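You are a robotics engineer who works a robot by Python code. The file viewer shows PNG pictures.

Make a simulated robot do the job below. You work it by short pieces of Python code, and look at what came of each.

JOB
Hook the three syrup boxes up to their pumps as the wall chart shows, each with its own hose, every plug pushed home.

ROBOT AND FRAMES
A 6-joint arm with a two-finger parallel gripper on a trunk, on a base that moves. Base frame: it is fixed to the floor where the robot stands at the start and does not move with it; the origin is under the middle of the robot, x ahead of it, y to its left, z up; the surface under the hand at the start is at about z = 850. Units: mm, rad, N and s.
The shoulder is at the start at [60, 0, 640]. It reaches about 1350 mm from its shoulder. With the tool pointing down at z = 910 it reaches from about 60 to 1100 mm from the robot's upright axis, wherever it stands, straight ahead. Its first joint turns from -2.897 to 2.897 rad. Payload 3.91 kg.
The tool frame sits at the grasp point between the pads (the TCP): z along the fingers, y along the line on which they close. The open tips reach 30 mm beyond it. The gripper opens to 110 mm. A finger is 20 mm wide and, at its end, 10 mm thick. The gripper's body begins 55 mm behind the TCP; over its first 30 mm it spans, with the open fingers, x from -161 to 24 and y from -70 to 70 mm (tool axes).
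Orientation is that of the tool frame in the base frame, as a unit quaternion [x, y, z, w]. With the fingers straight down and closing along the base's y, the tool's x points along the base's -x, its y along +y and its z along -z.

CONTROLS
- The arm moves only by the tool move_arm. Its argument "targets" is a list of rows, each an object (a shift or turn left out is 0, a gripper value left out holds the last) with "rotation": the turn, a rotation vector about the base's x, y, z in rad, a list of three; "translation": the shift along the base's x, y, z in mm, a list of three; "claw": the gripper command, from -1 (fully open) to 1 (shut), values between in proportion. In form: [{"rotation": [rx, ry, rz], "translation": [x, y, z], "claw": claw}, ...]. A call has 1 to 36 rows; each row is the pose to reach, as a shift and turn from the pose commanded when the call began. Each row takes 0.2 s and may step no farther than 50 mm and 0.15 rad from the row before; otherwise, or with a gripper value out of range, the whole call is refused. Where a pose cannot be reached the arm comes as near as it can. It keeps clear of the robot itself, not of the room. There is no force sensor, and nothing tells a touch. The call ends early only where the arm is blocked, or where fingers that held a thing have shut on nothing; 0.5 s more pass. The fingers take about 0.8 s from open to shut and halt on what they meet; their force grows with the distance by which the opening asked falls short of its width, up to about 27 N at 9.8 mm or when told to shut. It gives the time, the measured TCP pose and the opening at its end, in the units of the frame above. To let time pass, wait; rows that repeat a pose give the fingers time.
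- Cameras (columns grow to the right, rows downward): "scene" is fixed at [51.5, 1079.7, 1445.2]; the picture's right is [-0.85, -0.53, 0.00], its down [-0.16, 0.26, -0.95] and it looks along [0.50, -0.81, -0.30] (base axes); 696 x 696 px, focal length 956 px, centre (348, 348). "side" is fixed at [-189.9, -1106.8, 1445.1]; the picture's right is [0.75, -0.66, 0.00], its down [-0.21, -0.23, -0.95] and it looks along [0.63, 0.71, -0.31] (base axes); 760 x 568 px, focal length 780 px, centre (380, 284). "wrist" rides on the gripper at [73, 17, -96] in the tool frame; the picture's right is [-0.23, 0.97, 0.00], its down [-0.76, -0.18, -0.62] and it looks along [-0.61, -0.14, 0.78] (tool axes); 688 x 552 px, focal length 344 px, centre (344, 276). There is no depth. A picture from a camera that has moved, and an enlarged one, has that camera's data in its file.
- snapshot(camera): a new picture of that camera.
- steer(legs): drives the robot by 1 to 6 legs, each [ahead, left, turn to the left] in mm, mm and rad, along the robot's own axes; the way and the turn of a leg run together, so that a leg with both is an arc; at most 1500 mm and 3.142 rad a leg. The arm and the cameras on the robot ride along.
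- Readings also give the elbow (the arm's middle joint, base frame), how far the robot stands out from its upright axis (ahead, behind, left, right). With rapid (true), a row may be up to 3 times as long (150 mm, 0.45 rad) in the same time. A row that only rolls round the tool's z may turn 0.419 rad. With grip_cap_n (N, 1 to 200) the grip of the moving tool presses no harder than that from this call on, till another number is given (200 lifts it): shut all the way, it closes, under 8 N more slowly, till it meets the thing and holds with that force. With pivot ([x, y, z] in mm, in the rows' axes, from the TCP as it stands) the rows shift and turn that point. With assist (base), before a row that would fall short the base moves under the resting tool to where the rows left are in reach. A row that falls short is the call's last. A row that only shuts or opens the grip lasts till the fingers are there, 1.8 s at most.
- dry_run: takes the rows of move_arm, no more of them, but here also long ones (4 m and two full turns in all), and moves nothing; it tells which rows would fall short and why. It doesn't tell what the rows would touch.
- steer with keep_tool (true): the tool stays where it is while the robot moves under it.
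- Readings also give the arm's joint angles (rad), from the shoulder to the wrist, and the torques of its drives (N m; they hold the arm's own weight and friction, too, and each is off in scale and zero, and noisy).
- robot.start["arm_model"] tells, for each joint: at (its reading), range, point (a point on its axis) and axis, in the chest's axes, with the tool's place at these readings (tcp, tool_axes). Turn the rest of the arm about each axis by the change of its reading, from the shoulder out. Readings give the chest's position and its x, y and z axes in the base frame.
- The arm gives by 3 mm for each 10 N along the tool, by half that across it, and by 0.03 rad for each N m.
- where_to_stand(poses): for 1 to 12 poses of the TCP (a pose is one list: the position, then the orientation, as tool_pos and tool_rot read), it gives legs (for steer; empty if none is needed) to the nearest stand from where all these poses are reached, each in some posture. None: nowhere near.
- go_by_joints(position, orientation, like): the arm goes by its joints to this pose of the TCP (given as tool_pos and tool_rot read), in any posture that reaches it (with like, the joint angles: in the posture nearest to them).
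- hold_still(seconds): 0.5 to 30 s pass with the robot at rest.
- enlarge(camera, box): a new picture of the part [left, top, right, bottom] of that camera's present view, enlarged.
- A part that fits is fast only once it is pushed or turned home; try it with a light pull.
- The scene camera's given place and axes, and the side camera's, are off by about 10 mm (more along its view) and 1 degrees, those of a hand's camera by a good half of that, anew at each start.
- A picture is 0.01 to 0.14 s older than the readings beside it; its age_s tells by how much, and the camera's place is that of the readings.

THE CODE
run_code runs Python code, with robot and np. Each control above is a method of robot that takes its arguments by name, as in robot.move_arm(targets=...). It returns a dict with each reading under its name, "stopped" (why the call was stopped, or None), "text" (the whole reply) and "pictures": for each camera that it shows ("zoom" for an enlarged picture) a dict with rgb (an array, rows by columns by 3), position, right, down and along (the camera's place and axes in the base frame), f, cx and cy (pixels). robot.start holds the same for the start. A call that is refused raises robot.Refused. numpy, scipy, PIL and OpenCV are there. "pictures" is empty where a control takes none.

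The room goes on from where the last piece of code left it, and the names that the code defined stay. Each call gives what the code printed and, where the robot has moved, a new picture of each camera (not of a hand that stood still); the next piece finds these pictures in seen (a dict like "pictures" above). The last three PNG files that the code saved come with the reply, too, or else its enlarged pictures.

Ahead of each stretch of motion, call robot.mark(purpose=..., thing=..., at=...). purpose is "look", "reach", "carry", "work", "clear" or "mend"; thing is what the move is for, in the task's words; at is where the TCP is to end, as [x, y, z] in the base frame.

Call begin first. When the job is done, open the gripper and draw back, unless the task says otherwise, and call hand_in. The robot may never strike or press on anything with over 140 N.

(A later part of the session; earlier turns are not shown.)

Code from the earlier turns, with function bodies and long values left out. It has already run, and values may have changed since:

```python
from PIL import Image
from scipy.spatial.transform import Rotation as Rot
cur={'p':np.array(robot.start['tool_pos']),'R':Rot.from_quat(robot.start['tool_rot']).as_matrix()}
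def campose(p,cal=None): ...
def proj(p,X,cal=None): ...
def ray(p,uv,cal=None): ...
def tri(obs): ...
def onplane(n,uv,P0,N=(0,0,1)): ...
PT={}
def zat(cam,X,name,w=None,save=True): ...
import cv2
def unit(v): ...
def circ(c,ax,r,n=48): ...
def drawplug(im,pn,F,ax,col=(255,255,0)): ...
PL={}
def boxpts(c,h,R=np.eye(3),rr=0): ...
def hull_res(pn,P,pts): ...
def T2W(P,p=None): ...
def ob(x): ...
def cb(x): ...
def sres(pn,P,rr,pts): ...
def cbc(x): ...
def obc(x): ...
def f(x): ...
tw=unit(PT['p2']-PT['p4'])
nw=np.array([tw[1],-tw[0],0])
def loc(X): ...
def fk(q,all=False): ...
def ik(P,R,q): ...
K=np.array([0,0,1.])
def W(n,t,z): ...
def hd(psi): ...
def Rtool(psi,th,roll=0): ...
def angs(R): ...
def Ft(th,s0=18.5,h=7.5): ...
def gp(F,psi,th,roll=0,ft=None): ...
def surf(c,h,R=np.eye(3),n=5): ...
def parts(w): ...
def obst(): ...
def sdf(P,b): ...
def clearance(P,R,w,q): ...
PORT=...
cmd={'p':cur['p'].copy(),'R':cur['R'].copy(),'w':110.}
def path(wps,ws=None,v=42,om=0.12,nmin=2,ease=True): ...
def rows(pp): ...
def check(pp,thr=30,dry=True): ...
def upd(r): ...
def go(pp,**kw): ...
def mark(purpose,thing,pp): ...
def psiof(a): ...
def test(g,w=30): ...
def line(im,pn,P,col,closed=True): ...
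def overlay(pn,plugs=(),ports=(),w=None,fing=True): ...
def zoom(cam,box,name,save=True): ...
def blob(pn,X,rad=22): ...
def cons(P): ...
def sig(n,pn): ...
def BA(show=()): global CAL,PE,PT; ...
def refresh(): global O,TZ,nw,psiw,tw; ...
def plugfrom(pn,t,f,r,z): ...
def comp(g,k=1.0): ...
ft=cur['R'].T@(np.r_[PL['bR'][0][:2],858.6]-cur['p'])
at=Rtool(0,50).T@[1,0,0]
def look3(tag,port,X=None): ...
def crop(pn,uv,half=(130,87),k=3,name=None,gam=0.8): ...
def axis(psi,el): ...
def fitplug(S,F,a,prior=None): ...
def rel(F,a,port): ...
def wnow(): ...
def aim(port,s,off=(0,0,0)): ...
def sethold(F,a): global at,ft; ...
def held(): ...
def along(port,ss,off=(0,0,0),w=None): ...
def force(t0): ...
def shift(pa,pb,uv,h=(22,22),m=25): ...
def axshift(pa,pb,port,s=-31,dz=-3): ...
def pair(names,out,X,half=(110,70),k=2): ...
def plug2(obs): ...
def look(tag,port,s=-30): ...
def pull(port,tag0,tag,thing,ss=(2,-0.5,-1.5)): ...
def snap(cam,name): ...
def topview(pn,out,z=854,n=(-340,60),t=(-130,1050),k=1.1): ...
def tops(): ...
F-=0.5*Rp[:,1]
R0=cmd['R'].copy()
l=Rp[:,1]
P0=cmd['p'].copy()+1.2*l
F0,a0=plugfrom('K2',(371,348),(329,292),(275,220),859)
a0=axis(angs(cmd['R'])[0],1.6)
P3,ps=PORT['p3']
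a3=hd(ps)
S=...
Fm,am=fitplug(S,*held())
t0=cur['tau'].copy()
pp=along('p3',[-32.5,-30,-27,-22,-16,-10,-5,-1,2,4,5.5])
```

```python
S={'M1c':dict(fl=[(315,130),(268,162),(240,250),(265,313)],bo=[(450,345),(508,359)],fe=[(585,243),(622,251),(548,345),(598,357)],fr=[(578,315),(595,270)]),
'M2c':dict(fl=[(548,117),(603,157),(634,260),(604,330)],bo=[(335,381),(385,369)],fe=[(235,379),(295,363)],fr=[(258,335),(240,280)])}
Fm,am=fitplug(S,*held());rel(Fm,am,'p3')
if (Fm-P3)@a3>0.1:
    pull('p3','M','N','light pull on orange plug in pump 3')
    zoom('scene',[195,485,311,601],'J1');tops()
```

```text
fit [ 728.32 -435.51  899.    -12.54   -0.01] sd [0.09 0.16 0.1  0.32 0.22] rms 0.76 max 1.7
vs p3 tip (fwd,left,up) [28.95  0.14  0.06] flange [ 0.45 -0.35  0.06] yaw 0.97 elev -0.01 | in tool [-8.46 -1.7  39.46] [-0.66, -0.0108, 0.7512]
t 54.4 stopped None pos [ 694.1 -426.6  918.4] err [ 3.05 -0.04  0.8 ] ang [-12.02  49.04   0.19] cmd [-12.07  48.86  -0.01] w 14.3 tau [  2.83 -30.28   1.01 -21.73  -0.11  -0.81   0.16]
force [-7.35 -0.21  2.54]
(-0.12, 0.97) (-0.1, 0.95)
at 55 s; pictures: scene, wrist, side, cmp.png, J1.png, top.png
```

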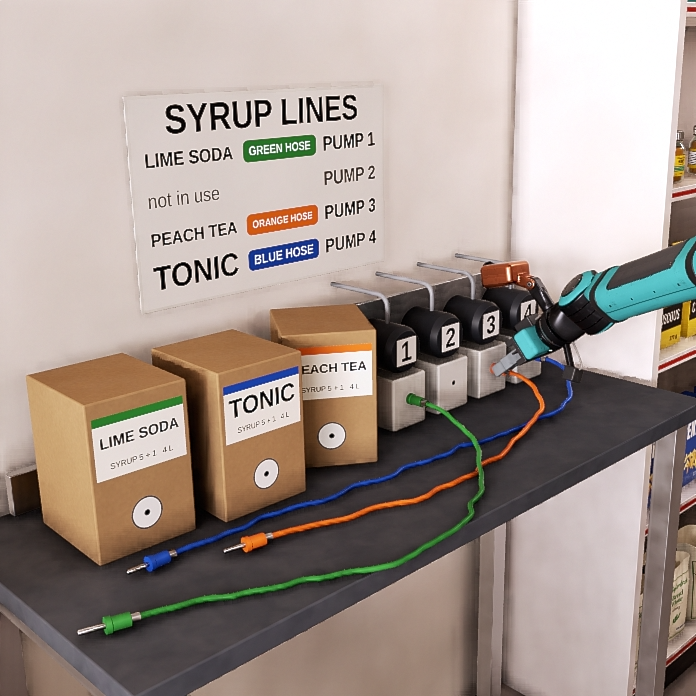

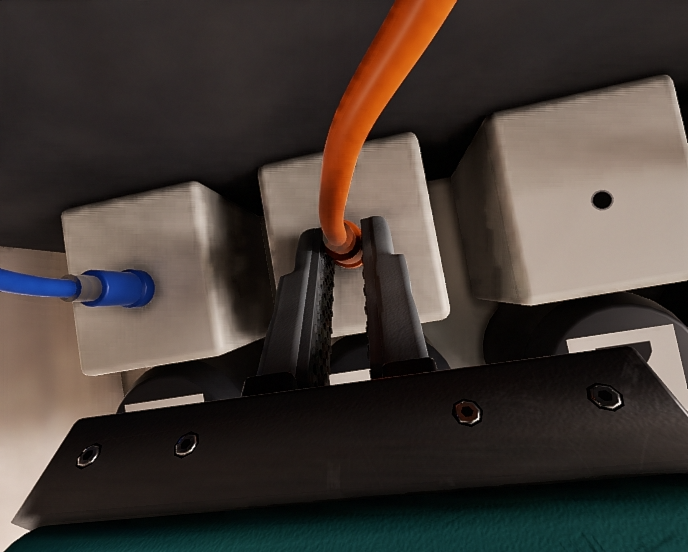

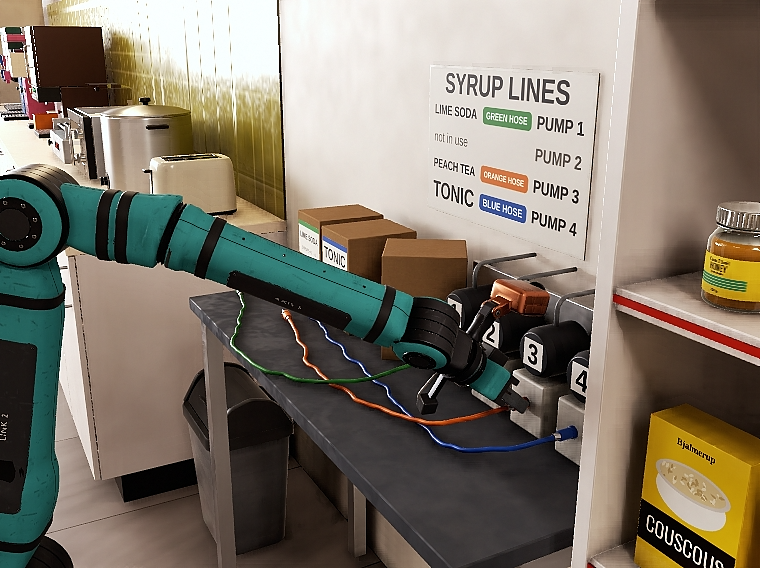

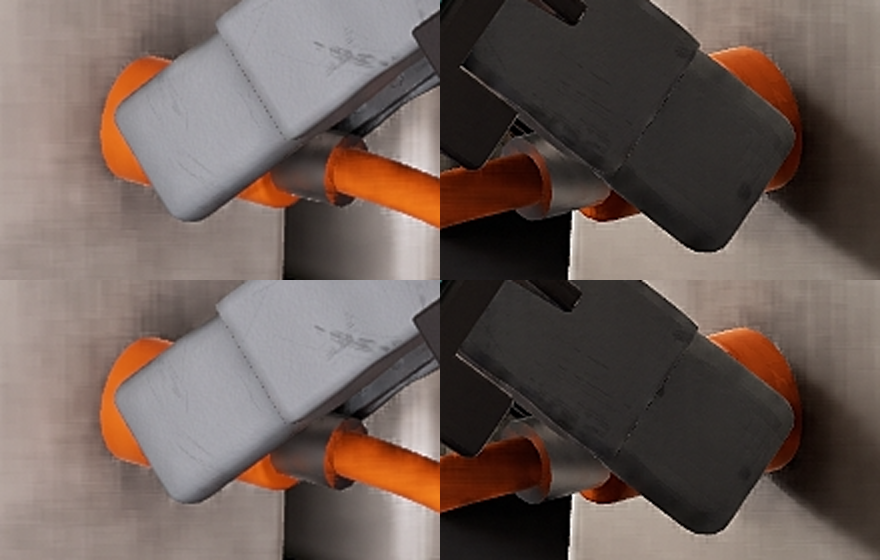

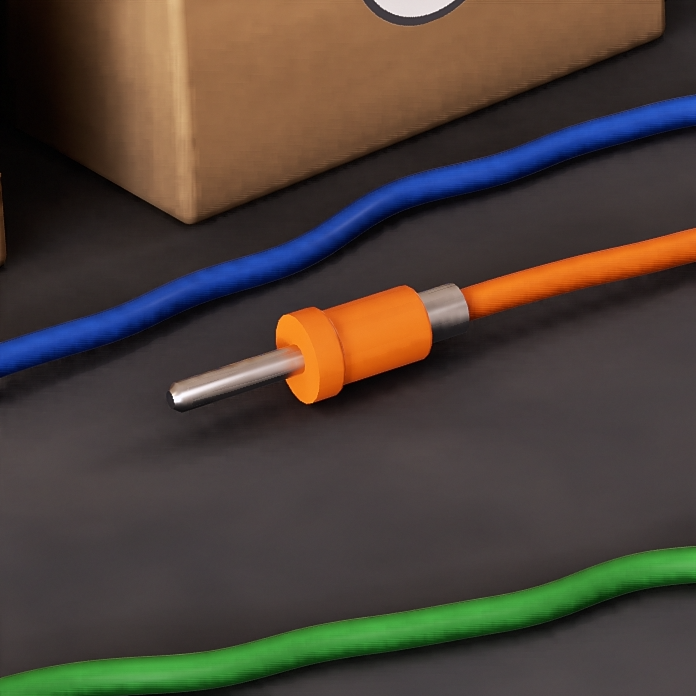

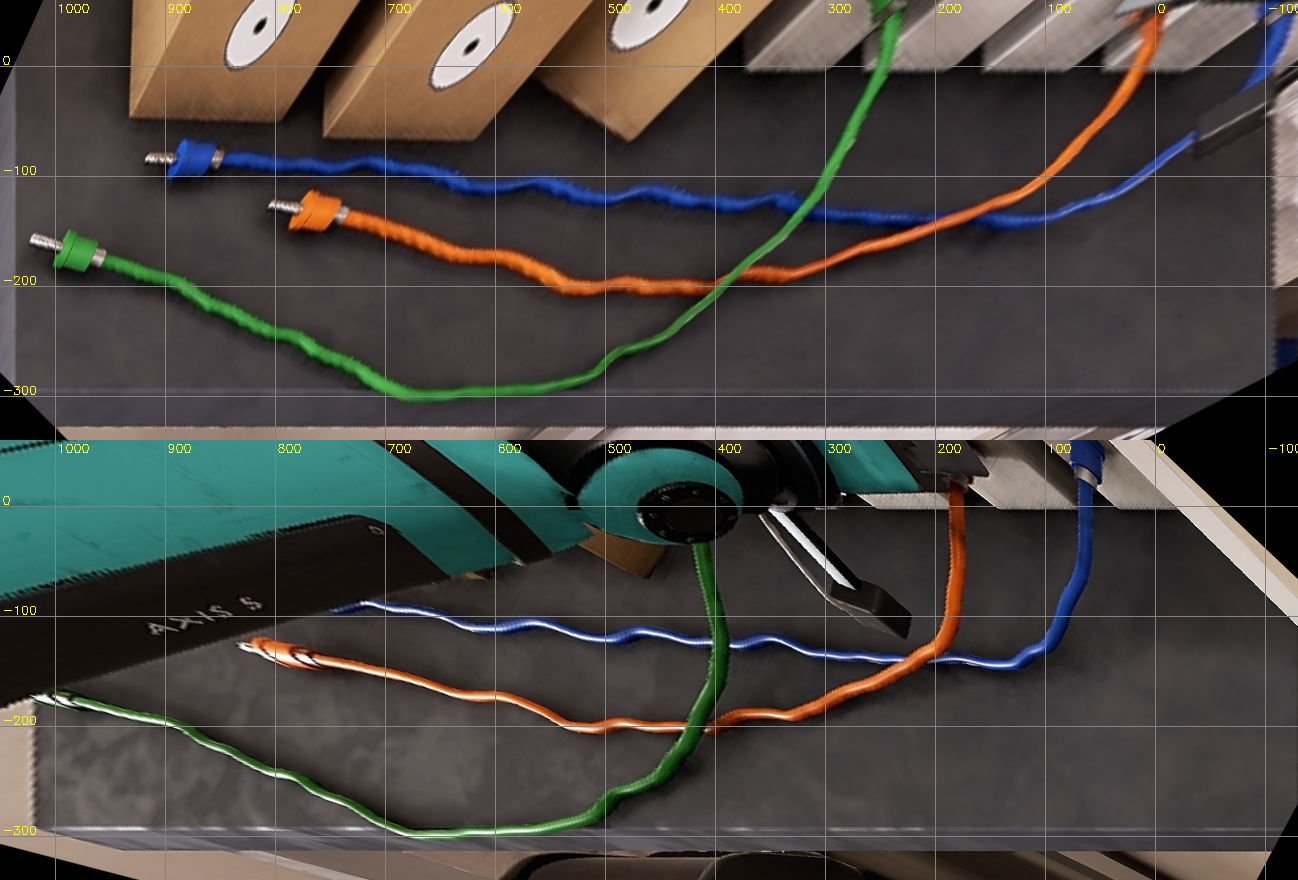

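```python
Xh=cur['p']+cur['R']@[-128,0,-91];Xc=cur['p']+cur['R']@[79,18,-110]
ims=[]
for cam in('scene','side'):
    row=[]
    for X,k in((Xh,'orange'),(Xc,'cam')):
        p=zat(cam,X,'Q',save=False);im=p['rgb'].copy()
        h=cv2.convexHull((proj('Q',cur['p']+parts(14)[k]@cur['R'].T)*16).astype(np.int32));cv2.polylines(im,[h],True,(255,255,0),1,cv2.LINE_AA,4)
        H,Wd=im.shape[:2];row.append(im[H//2-200:H//2+200,Wd//2-280:Wd//2+280])
    ims.append(np.hstack(row))
Image.fromarray(np.vstack(ims)).save('hs.png')
F,a=fitplug({'J1':{28.5:(171,399),0:(297,358),-38:(457,304)}},*plugfrom('J1',(171,399),(297,358),(457,304),859.5),lambda F,a:[(F[2]-859.6)/.1,(a[2]-.027)/.002])
PL['oL']=(F,a);print(loc(F),psiof(a))
zat('scene',PORT['peach'][0],'Pe')
print([(n,PT[n]) for n in ['pFRB','pFRT','pFLT','pBLT','pBRT','tFRT','tFRB','lFRB','lBRT']])
```

```text
fit [750.79 251.36 859.61  67.97   1.42] sd [0.3  0.33 0.1  0.59 0.11] rms 1.93 max 3.3
[-138.21  782.86  859.61] 67.97092026934432
[('pFRB', array([750.8 , -68.34, 850.99])), ('pFRT', array([ 751.29,  -69.49, 1059.12])), ('pFLT', array([ 851.7 ,   25.88, 1059.04])), ('pBLT', array([ 960.8 ,  -89.45, 1058.71])), ('pBRT', array([ 860.93, -184.17, 1058.31])), ('tFRT', array([ 785.99,   70.18, 1059.2 ])), ('tFRB', array([785.55,  70.18, 851.2 ])), ('lFRB', array([843.44, 238.63, 851.16])), ('lBRT', array([ 995.07,  196.31, 1058.68]))]
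at 55 s; pictures: hs.png, Pe.png
```

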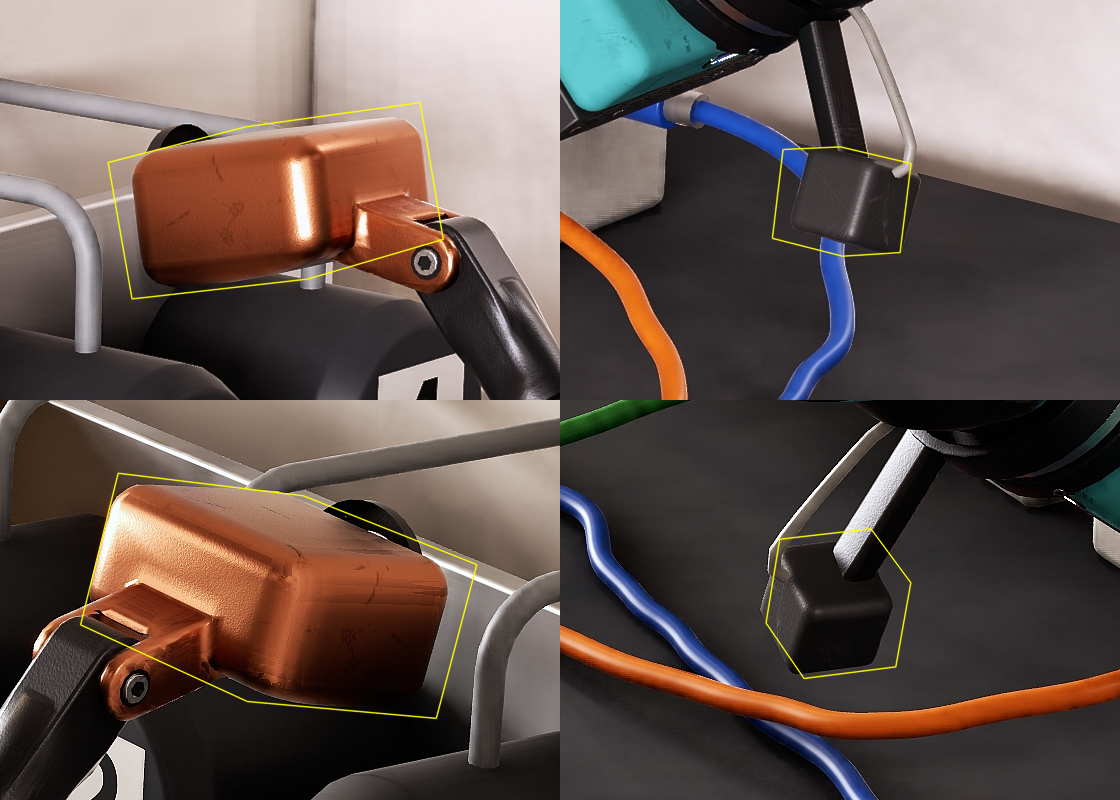

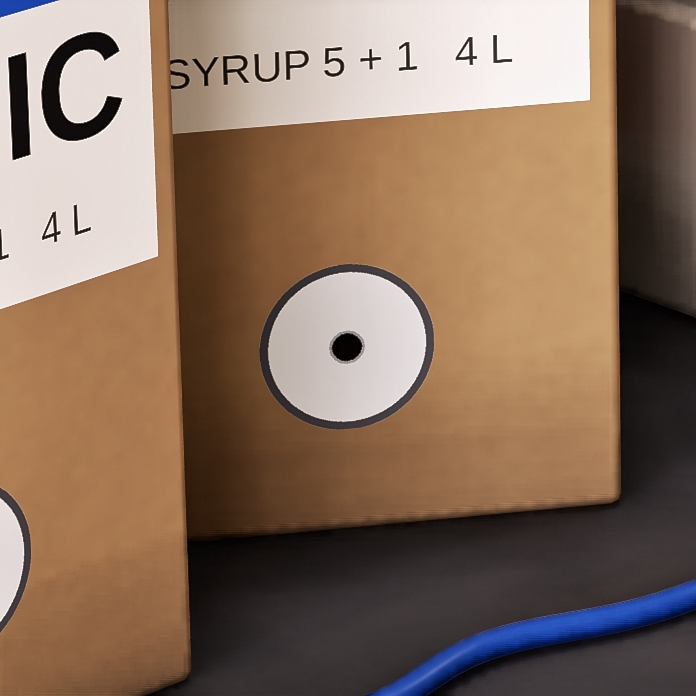

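```python
A_,B_=onplane('Pe',(175,133.5),959.6),onplane('Pe',(590,100),959.6);print(psiof(A_-B_)-90,PT['tLbr'],B_,blob('Pe',PORT['peach'][0],30),onplane('Pe',blob('Pe',PORT['peach'][0],30),899.6))
F,a=PL['oL'];Fg=F.copy();Fg[2]=858.8;ps=psiof(a);fb=Ft(55,20,7.5)
g0=aim('p3',1.0,0.3*tw);g1=g0.copy();g1[:3]+=32*K-20*a3
wp=[g1,gp(W(-128,380,945),25,52),gp(W(-146,730,908),65,55,0,fb),gp(Fg+22*K,ps,55,0,fb)]
check(path(wp,[36,36,34,34]))
for uv in [(200,282),(300,252),(400,195),(500,167)]: print('blue',(onplane('J1',uv,854)-F)@Rot.from_euler('z',ps,degrees=True).as_matrix())
```

```text
-46.69470098930408 [786.19  76.55 959.34] [754.8  -63.19 959.6 ] (np.float64(347.1), np.float64(347.2)) [800.2  -20.31 899.6 ]
19 rows; q end [-0.1   0.1   0.    1.94  1.14  0.93 -1.74] max dq [0.06 0.05 0.   0.05 0.06 0.05 0.1 ]
[(('fing', 'p3'), np.float64(15.5), 0), (('fing', 'table'), np.float64(23.4), 18)]
every row is in reach
blue [ -4.53 -51.33  -5.61]
blue [-28.6  -50.33  -5.61]
blue [-59.68 -60.55  -5.61]
blue [-84.54 -58.76  -5.61]
at 55 s; pictures: scene, wrist, side
```

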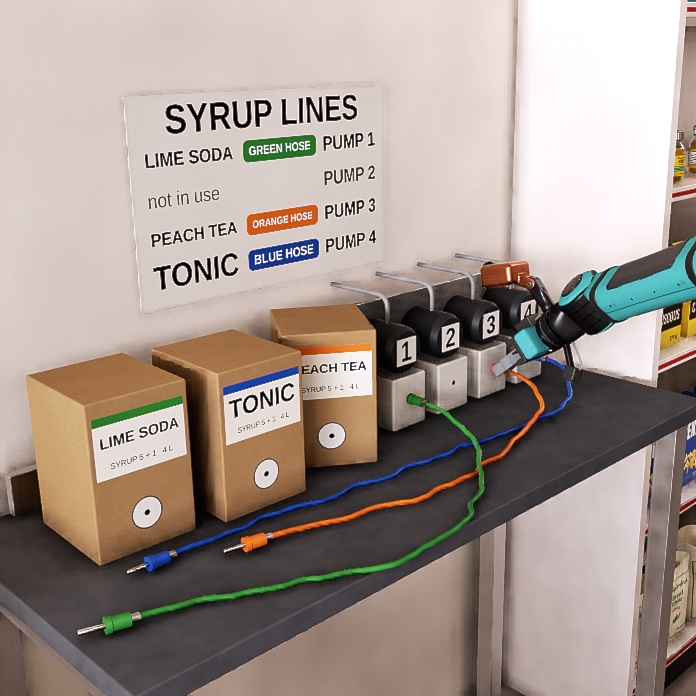

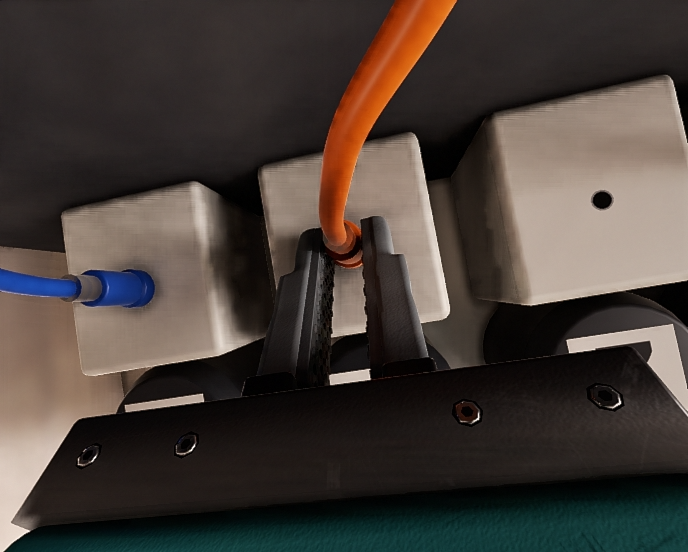

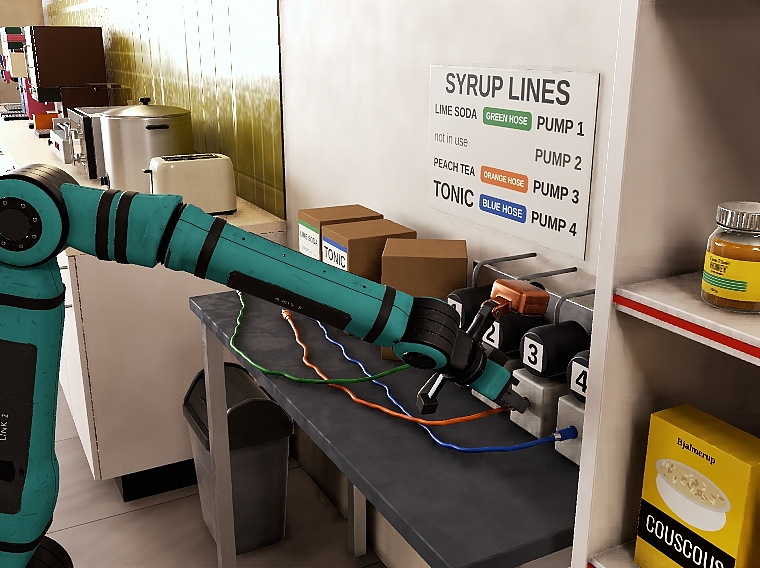

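```python
rel_=[(g0[:3],cmd['R'].copy(),36.)]
mark('clear','orange hose plug in pump 3',rel_);r=go(rel_)
pp=path(wp,[36,36,36,36]);mark('reach','orange hose plug (box end)',pp);r=go(pp)
zat('scene',cur['p']+5*K,'R1');zat('side',cur['p']+10*K,'R2');zoom('wrist',[230,130,460,314],'R3')
for pn in ['R1','R2','R3']: overlay(pn,[PL['oL']],['tonic'])
```

```text
t 55.6 stopped None pos [ 694.9 -428.1  918. ] err [ 1.35 -1.24  0.4 ] ang [-11.82  48.8    0.07] cmd [-12.07  48.86  -0.01] w 36.3 tau [ -0.09 -30.3    1.45 -21.65   0.39  -0.47   0.  ]
t 60.6 stopped None pos [735.5 215.  898.9] err [-0.72 -0.36  0.2 ] ang [68.09 54.92  0.27] cmd [67.97 55.    0.  ] w 36.3 tau [  0.43 -29.19   1.12 -20.95   1.05   0.32  -0.09]
at 61 s; pictures: scene, wrist, side, ov_R1.png, ov_R2.png, ov_R3.png
```

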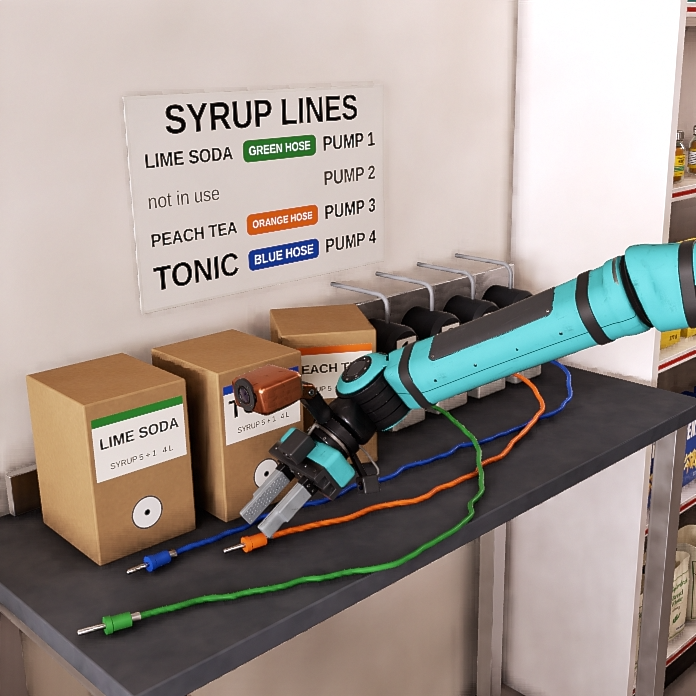

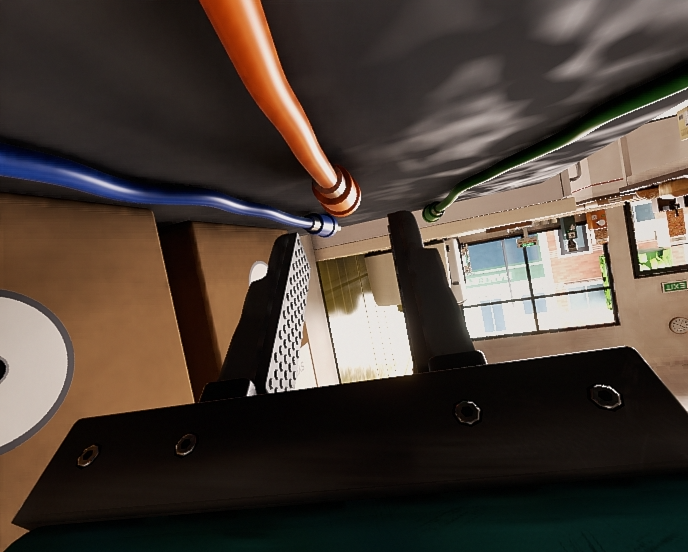

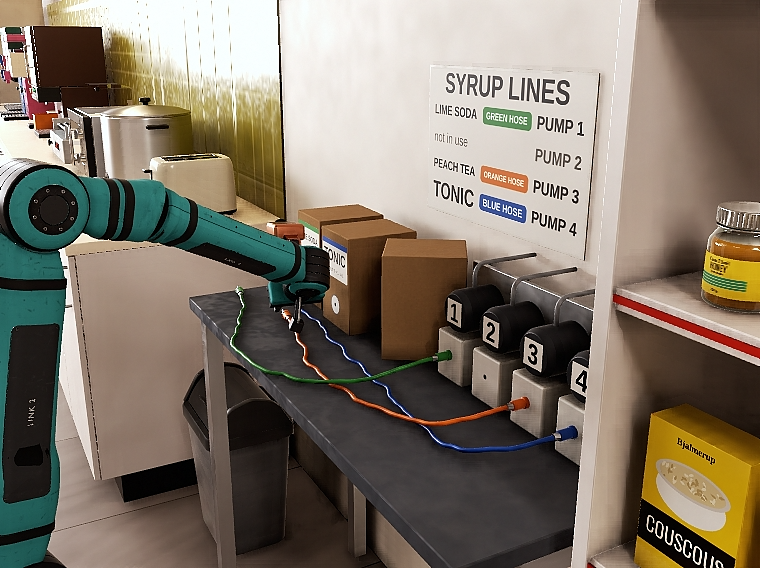

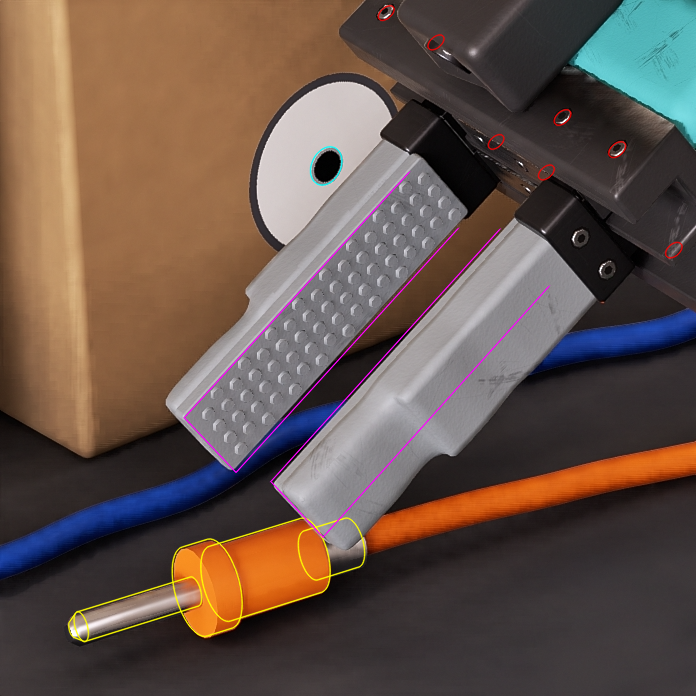

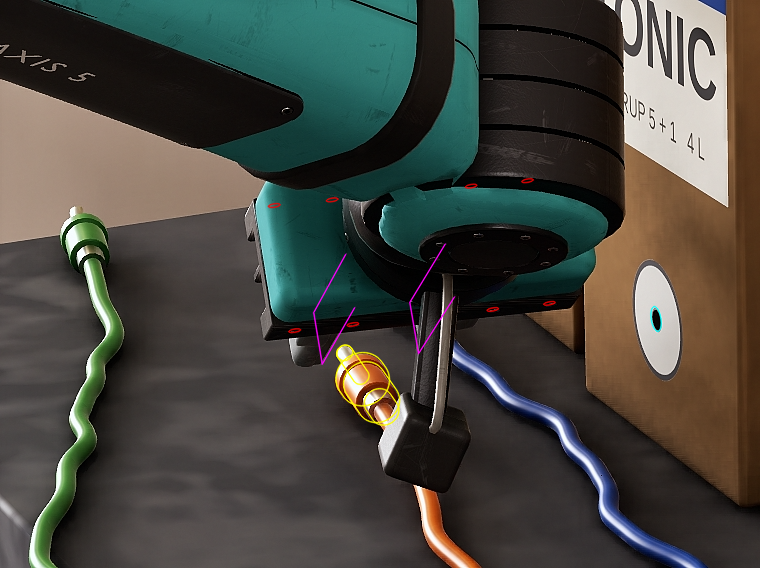

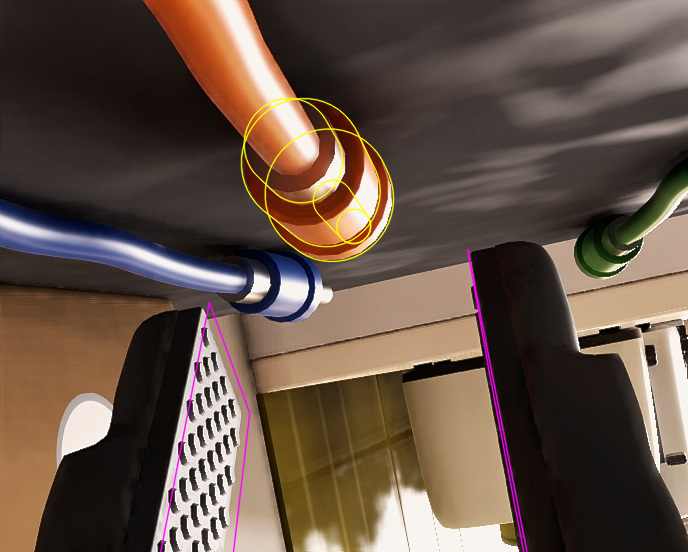

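```python
pp=path([gp(Fg+0.4*K+0.5*nw,ps,55,0,fb)],nmin=3);pp.append((pp[-1][0],pp[-1][1],0.))
mark('reach','orange hose plug (box end)',pp);r=go(pp)
zat('scene',F-10*a,'R1',save=False);crop('R1',proj('R1',F-5*a),(210,130),2);zat('side',F-10*a,'R2',save=False);crop('R2',proj('R2',F-5*a));zoom('wrist',[288,192,403,284],'R3')
```

```text
t 62.0 stopped None pos [737.3 215.9 877.3] err [0.6  0.66 0.2 ] ang [68.01 54.95  0.32] cmd [67.97 55.    0.  ] w 14.3 tau [  0.27 -30.83   1.4  -20.58   0.87   0.26   0.01]
at 62 s; pictures: scene, wrist, side, R1c.png, R2c.png, R3.png
```

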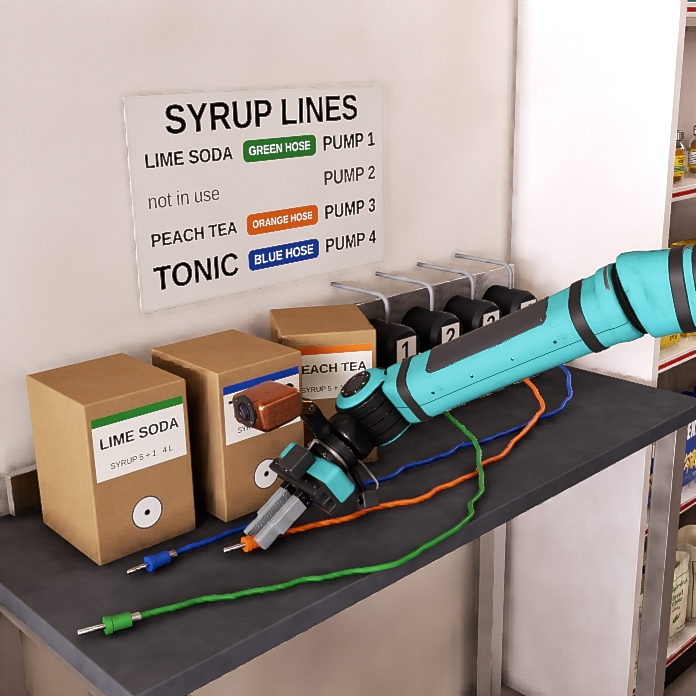

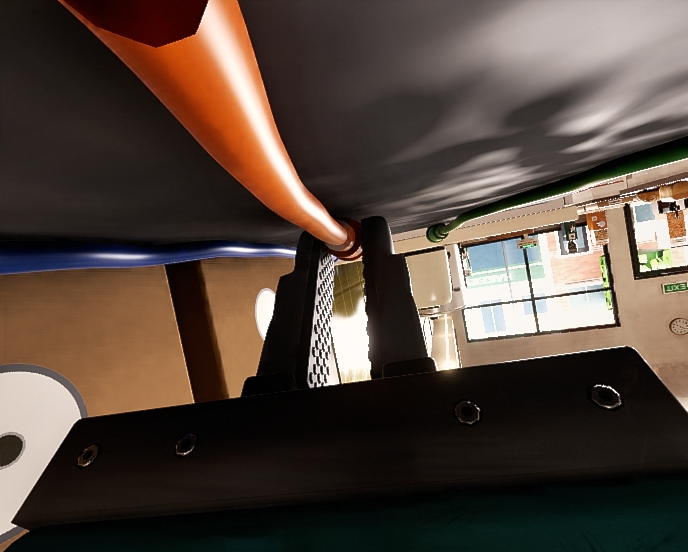

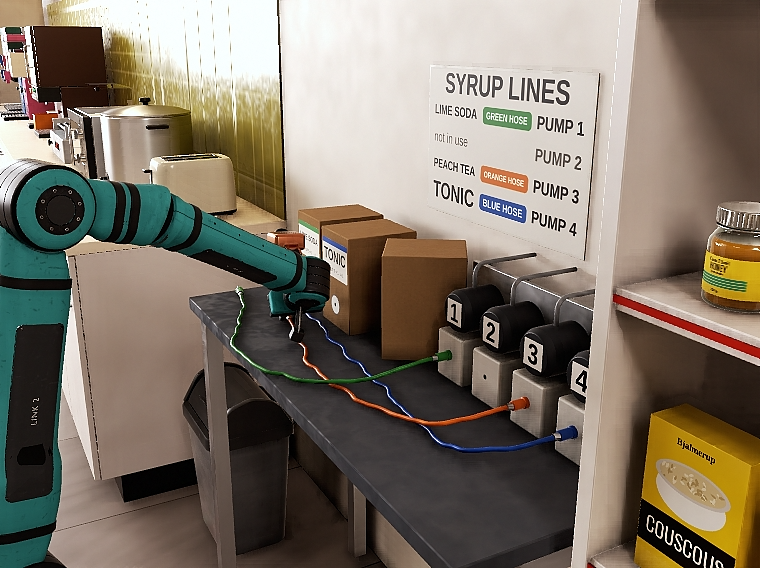

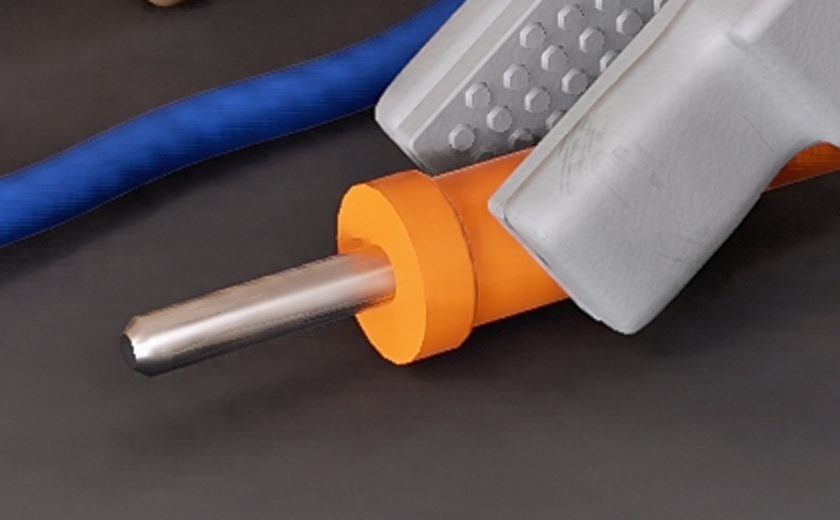

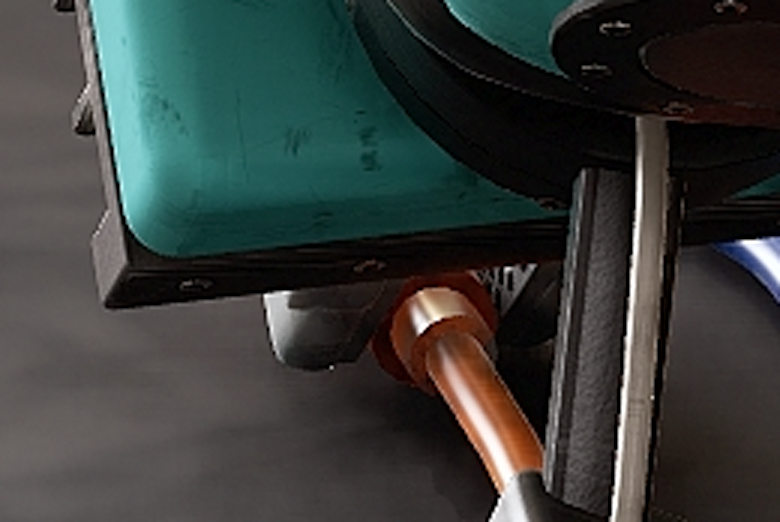

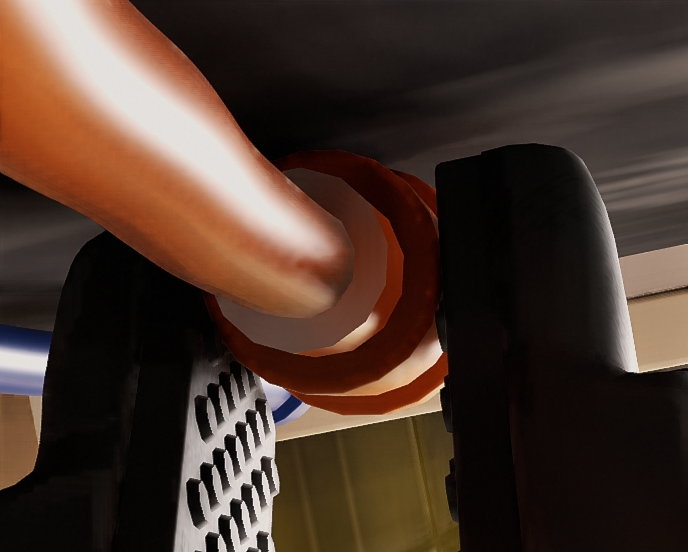

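```python
S={'R1c':{'pin':[(135,315),(250,281),(365,248),(155,376),(270,341),(380,305)],28.5:(128,351),'ff':[(337,225),(358,183),(405,222),(426,300),(403,364),(362,325)],'fl':[(418,170),(477,280),(460,344)],'bo':[(450,172),(530,149),(480,325),(565,298)]},
'R3':dict(fr=[(218,300),(265,346),(335,345),(380,298),(387,250),(345,183),(295,168)],bo=[(330,149),(400,180),(205,295),(240,362)],fl=[(395,170),(435,192),(370,415),(310,405),(435,392)])}
Fm,am=fitplug(S,F,a);print(cur['R'].T@(Fm-cur['p']),100*cur['R'].T@am);sethold(Fm,am);print(ft,100*at)
Fw,aw=fitplug({'R3':S['R3']},Fm,am,lambda F,a:[(F-Fm)@am/.2]);print(cur['R'].T@(Fw-cur['p']),100*cur['R'].T@aw)
inhand0=(cur['R'].T@(Fm-cur['p']),cur['R'].T@am,cur['R'].T@(Fw-cur['p']),cur['R'].T@aw)
PORT['peach']=(np.array([800.2,-20.3,899.6]),-46.5)
_obst=obst
def obst():
    B=_obst()
    for n in('lime','tonic','peach'): B[n]=(np.r_[B[n][0][:2],955.2],np.array([80,70.5,105.]),B[n][2])
    return B
Pp,pps=PORT['peach'];ap=hd(pps)
for ro in(20,25,30):
    test(gp(Pp,pps,53.8,ro,ft),36);test(gp(Pp-40*ap,pps,53.8,ro,ft),14)
pp=path([gp(Fm+38*K-8*tw,63,55,0,ft),gp(W(-108,690,908),15,54.5,6,ft),gp(W(-100,590,905),-32,54,20,ft),gp(Pp-66*ap+2*K,pps+2,53.8,24,ft),gp(Pp-45*ap,pps,53.8,25,ft)])
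check(pp)
for P,R,_ in pp:
    T=P+R@(ft+28.5*at);print(loc(T),angs(R),[round(sdf(T[None],obst()[n])[0]) for n in('tonic','peach')])
```

```text
fit [751.13 250.47 858.8   66.16   1.52] sd [0.11 0.15 0.09 0.26 0.17] rms 1.58 max 3.1
[-6.24  0.02 41.11] [-59.57  -3.22  80.26]
[-6.85 -0.16 41.68] [-59.49  -3.16  80.32]
fit [750.72 250.62 858.42  66.83   0.99] sd [0.19 0.19 0.12 0.33 0.23] rms 0.53 max 1.2
[-5.91  0.45 41.32] [-58.83  -2.05  80.84]
 q [-0.16  0.03  0.    2.   -1.19  0.64  1.99] [(('orange', 'peach'), np.float64(4.1)), (('fing', 'peach'), np.float64(7.6)), (('body', 'tonic'), np.float64(16.0)), (('fing', 'tonic'), np.float64(28.9))]
 q [-0.22 -0.01  0.    2.04 -1.19  0.69  2.03] []
 q [-0.15  0.01  0.    2.02 -1.24  0.58  2.1 ] [(('orange', 'peach'), np.float64(4.1)), (('fing', 'peach'), np.float64(7.6)), (('body', 'tonic'), np.float64(21.1))]
 q [-0.21 -0.02  0.    2.06 -1.24  0.63  2.14] []
 q [-0.14  0.    0.    2.05 -1.32  0.53  2.24] [(('orange', 'peach'), np.float64(4.1)), (('fing', 'peach'), np.float64(7.6)), (('body', 'tonic'), np.float64(25.9)), (('fing', 'table'), np.float64(30.0))]
 q [-0.2  -0.03  0.    2.09 -1.31  0.58  2.27] []
20 rows; q end [-0.22 -0.03  0.    2.07 -1.24  0.64  2.14] max dq [0.02 0.04 0.   0.03 0.47 0.09 0.55]
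[(('fing', 'table'), np.float64(19.8), 0), (('cam', 'table'), np.float64(28.1), 0), (('orange', 'tonic'), np.float64(30.0), 8)]
every row is in reach
[-132.35  807.35  877.61] [66.36 55.    0.  ] [89, 261]
[-127.92  798.14  899.15] [61.04 55.    0.04] [80, 251]
[-120.22  786.48  902.68] [54.47 54.95  0.47] [67, 237]
[-112.65  774.29  904.86] [47.92 54.89  1.14] [55, 223]
[-105.45  761.46  906.33] [41.39 54.81  1.95] [45, 208]
[-98.74 747.97 907.33] [34.86 54.73  2.84] [38, 193]
[-92.63 733.84 907.98] [28.34 54.65  3.8 ] [31, 178]
[-87.25 719.05 908.33] [21.84 54.58  4.84] [26, 163]
[-82.73 703.59 908.41] [15.34 54.5   5.94] [21, 148]
[-79.17 687.47 908.28] [ 8.88 54.44  7.26] [17, 134]
[-76.49 670.93 908.02] [ 2.49 54.37  8.88] [14, 120]
[-74.59 654.16 907.65] [-3.84 54.31 10.72] [12, 108]
[-73.37 637.31 907.2 ] [-10.13  54.25  12.71] [11, 97]
[-72.75 620.53 906.67] [-16.39  54.18  14.79] [10, 88]
[-72.67 603.96 906.06] [-22.64  54.12  16.91] [13, 79]
[-73.01 587.79 905.34] [-28.9   54.04  19.01] [28, 70]
[-72.56 572.79 904.39] [-35.22  53.95  20.98] [42, 62]
[-65.54 559.35 902.7 ] [-41.55  53.83  22.92] [54, 48]
[-52.25 545.91 900.61] [-45.5   53.8   24.45] [67, 30]
[-41.01 538.52 899.37] [-46.5  53.8  25. ] [75, 17]
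at 62 s; pictures: scene, wrist, side
```

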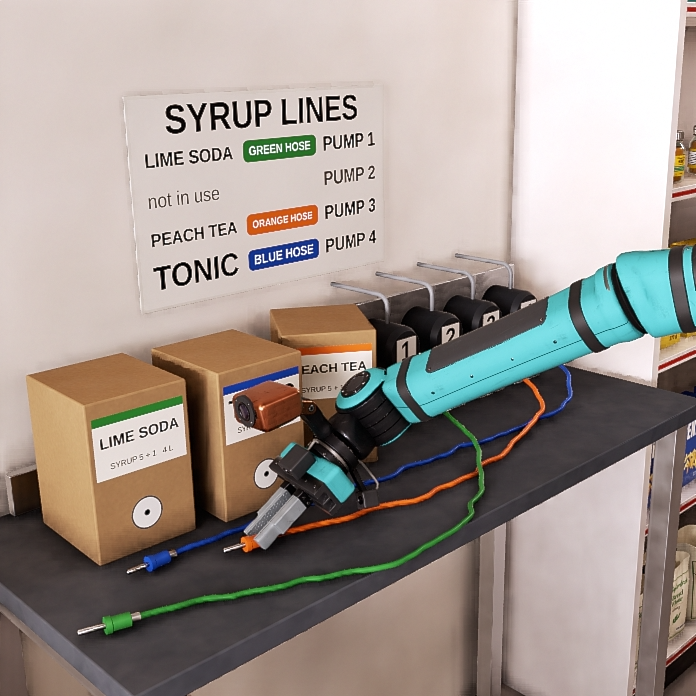

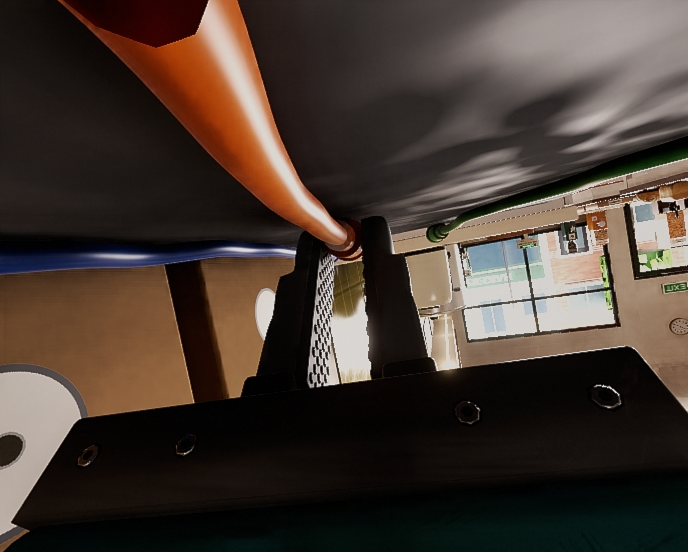

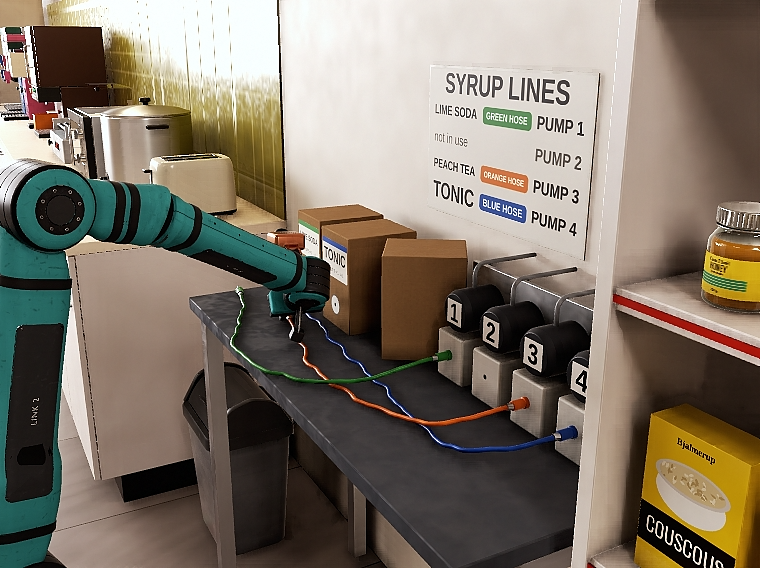

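```python
pp=path([gp(Fm+38*K-8*tw,63,55,0,ft),gp(W(-122,685,908),15,53.8,5,ft),gp(W(-108,585,905),-31,53.8,16,ft),gp(Pp-66*ap+2*K,pps+3,53.8,19,ft),gp(Pp-42*ap,pps+1,53.8,20,ft)],om=.11)
check(pp,dry=False)
def tipclear(pp): return {n:round(min(sdf((P+R@(ft+28.5*at))[None],b)[0] for P,R,_ in pp)) for n,b in obst().items() if n in('lime','tonic','peach')}
print(tipclear(pp))
mark('carry','orange hose plug to the peach tea box',pp);r=go(pp)
X=Pp-45*ap
zat('scene',X,'U1');zat('side',X,'U2',save=False);crop('U2',proj('U2',X-10*ap));zoom('wrist',[265,175,435,311],'U3')
```

```text
21 rows; q end [-0.22 -0.02  0.    2.05 -1.19  0.67  2.02] max dq [0.02 0.04 0.   0.03 0.4  0.09 0.47]
[(('fing', 'table'), np.float64(20.1), 0), (('cam', 'table'), np.float64(28.4), 0)]
{'lime': 73, 'tonic': 21, 'peach': 14}
t 66.8 stopped None pos [738.8  32.4 917.8] err [-1.53 -0.17  0.21] ang [-45.33  53.93  19.76] cmd [-45.5  53.8  20. ] w 14.3 tau [  0.41 -22.56   1.51 -21.31  -1.     0.11  -0.09]
at 67 s; pictures: scene, wrist, side, U1.png, U2c.png, U3.png
```

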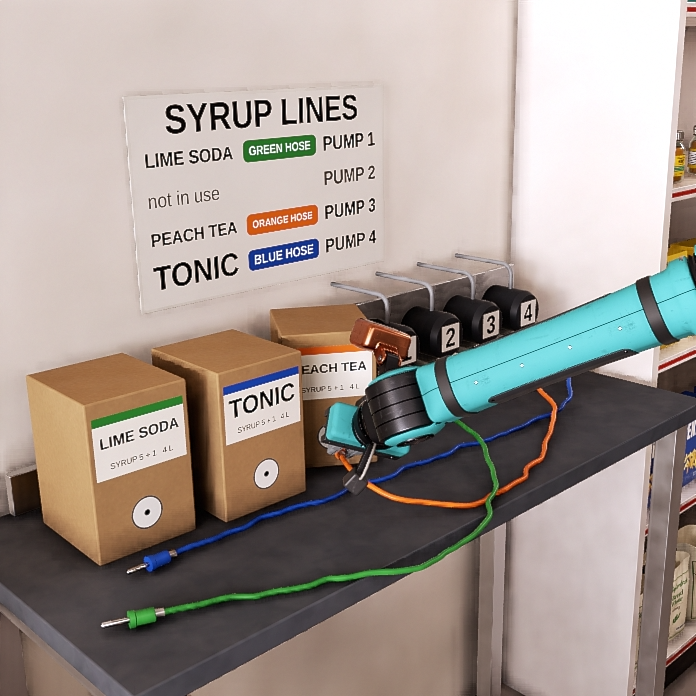

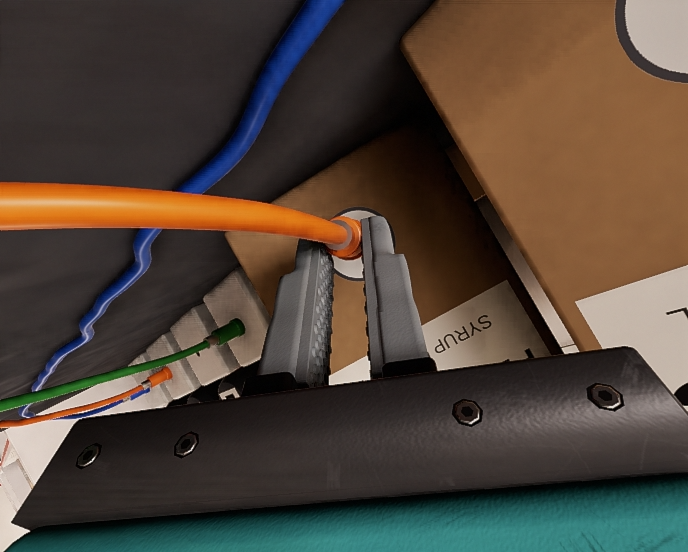

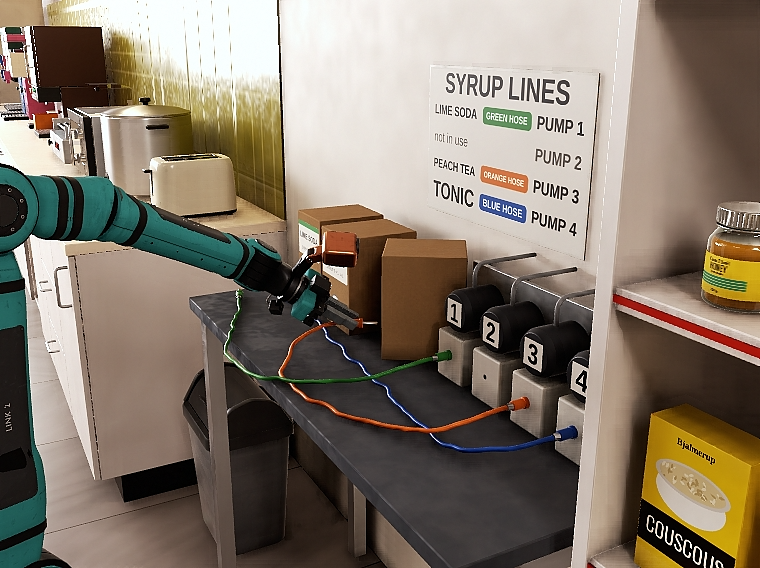

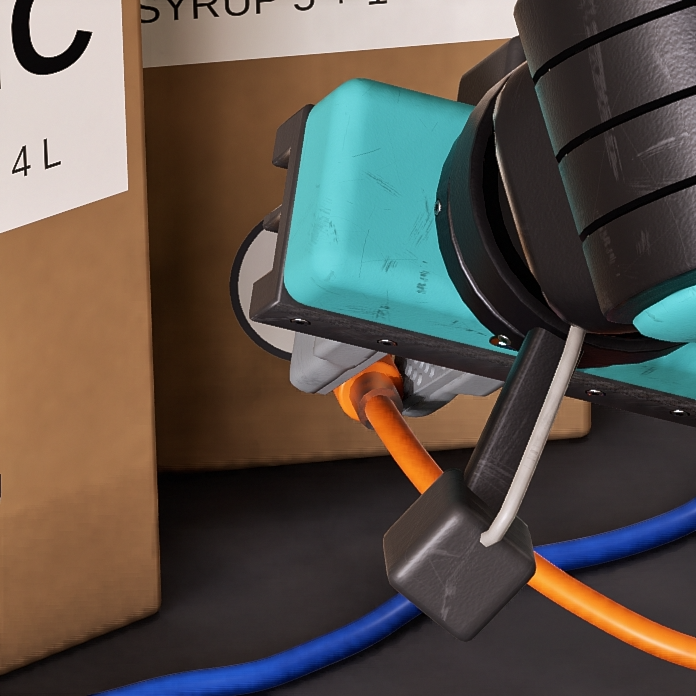

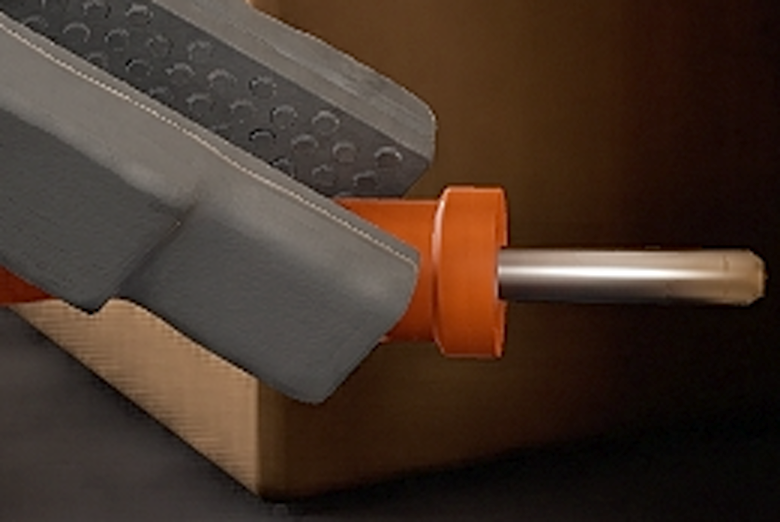

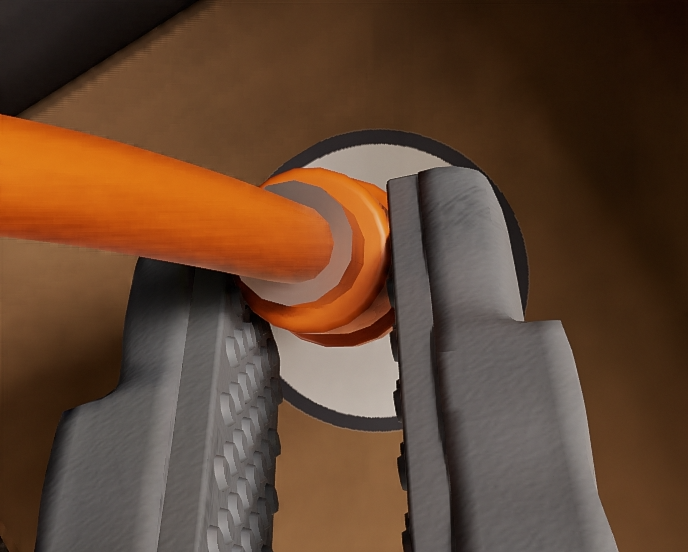

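```python
zoom('wrist',[288,192,403,284],'U4');crop('U1',(375,380),(100,75),4);zoom('wrist',[458,0,688,330],'U5')
```

```text
at 67 s; pictures: U4.png, U1c.png, U5.png
```

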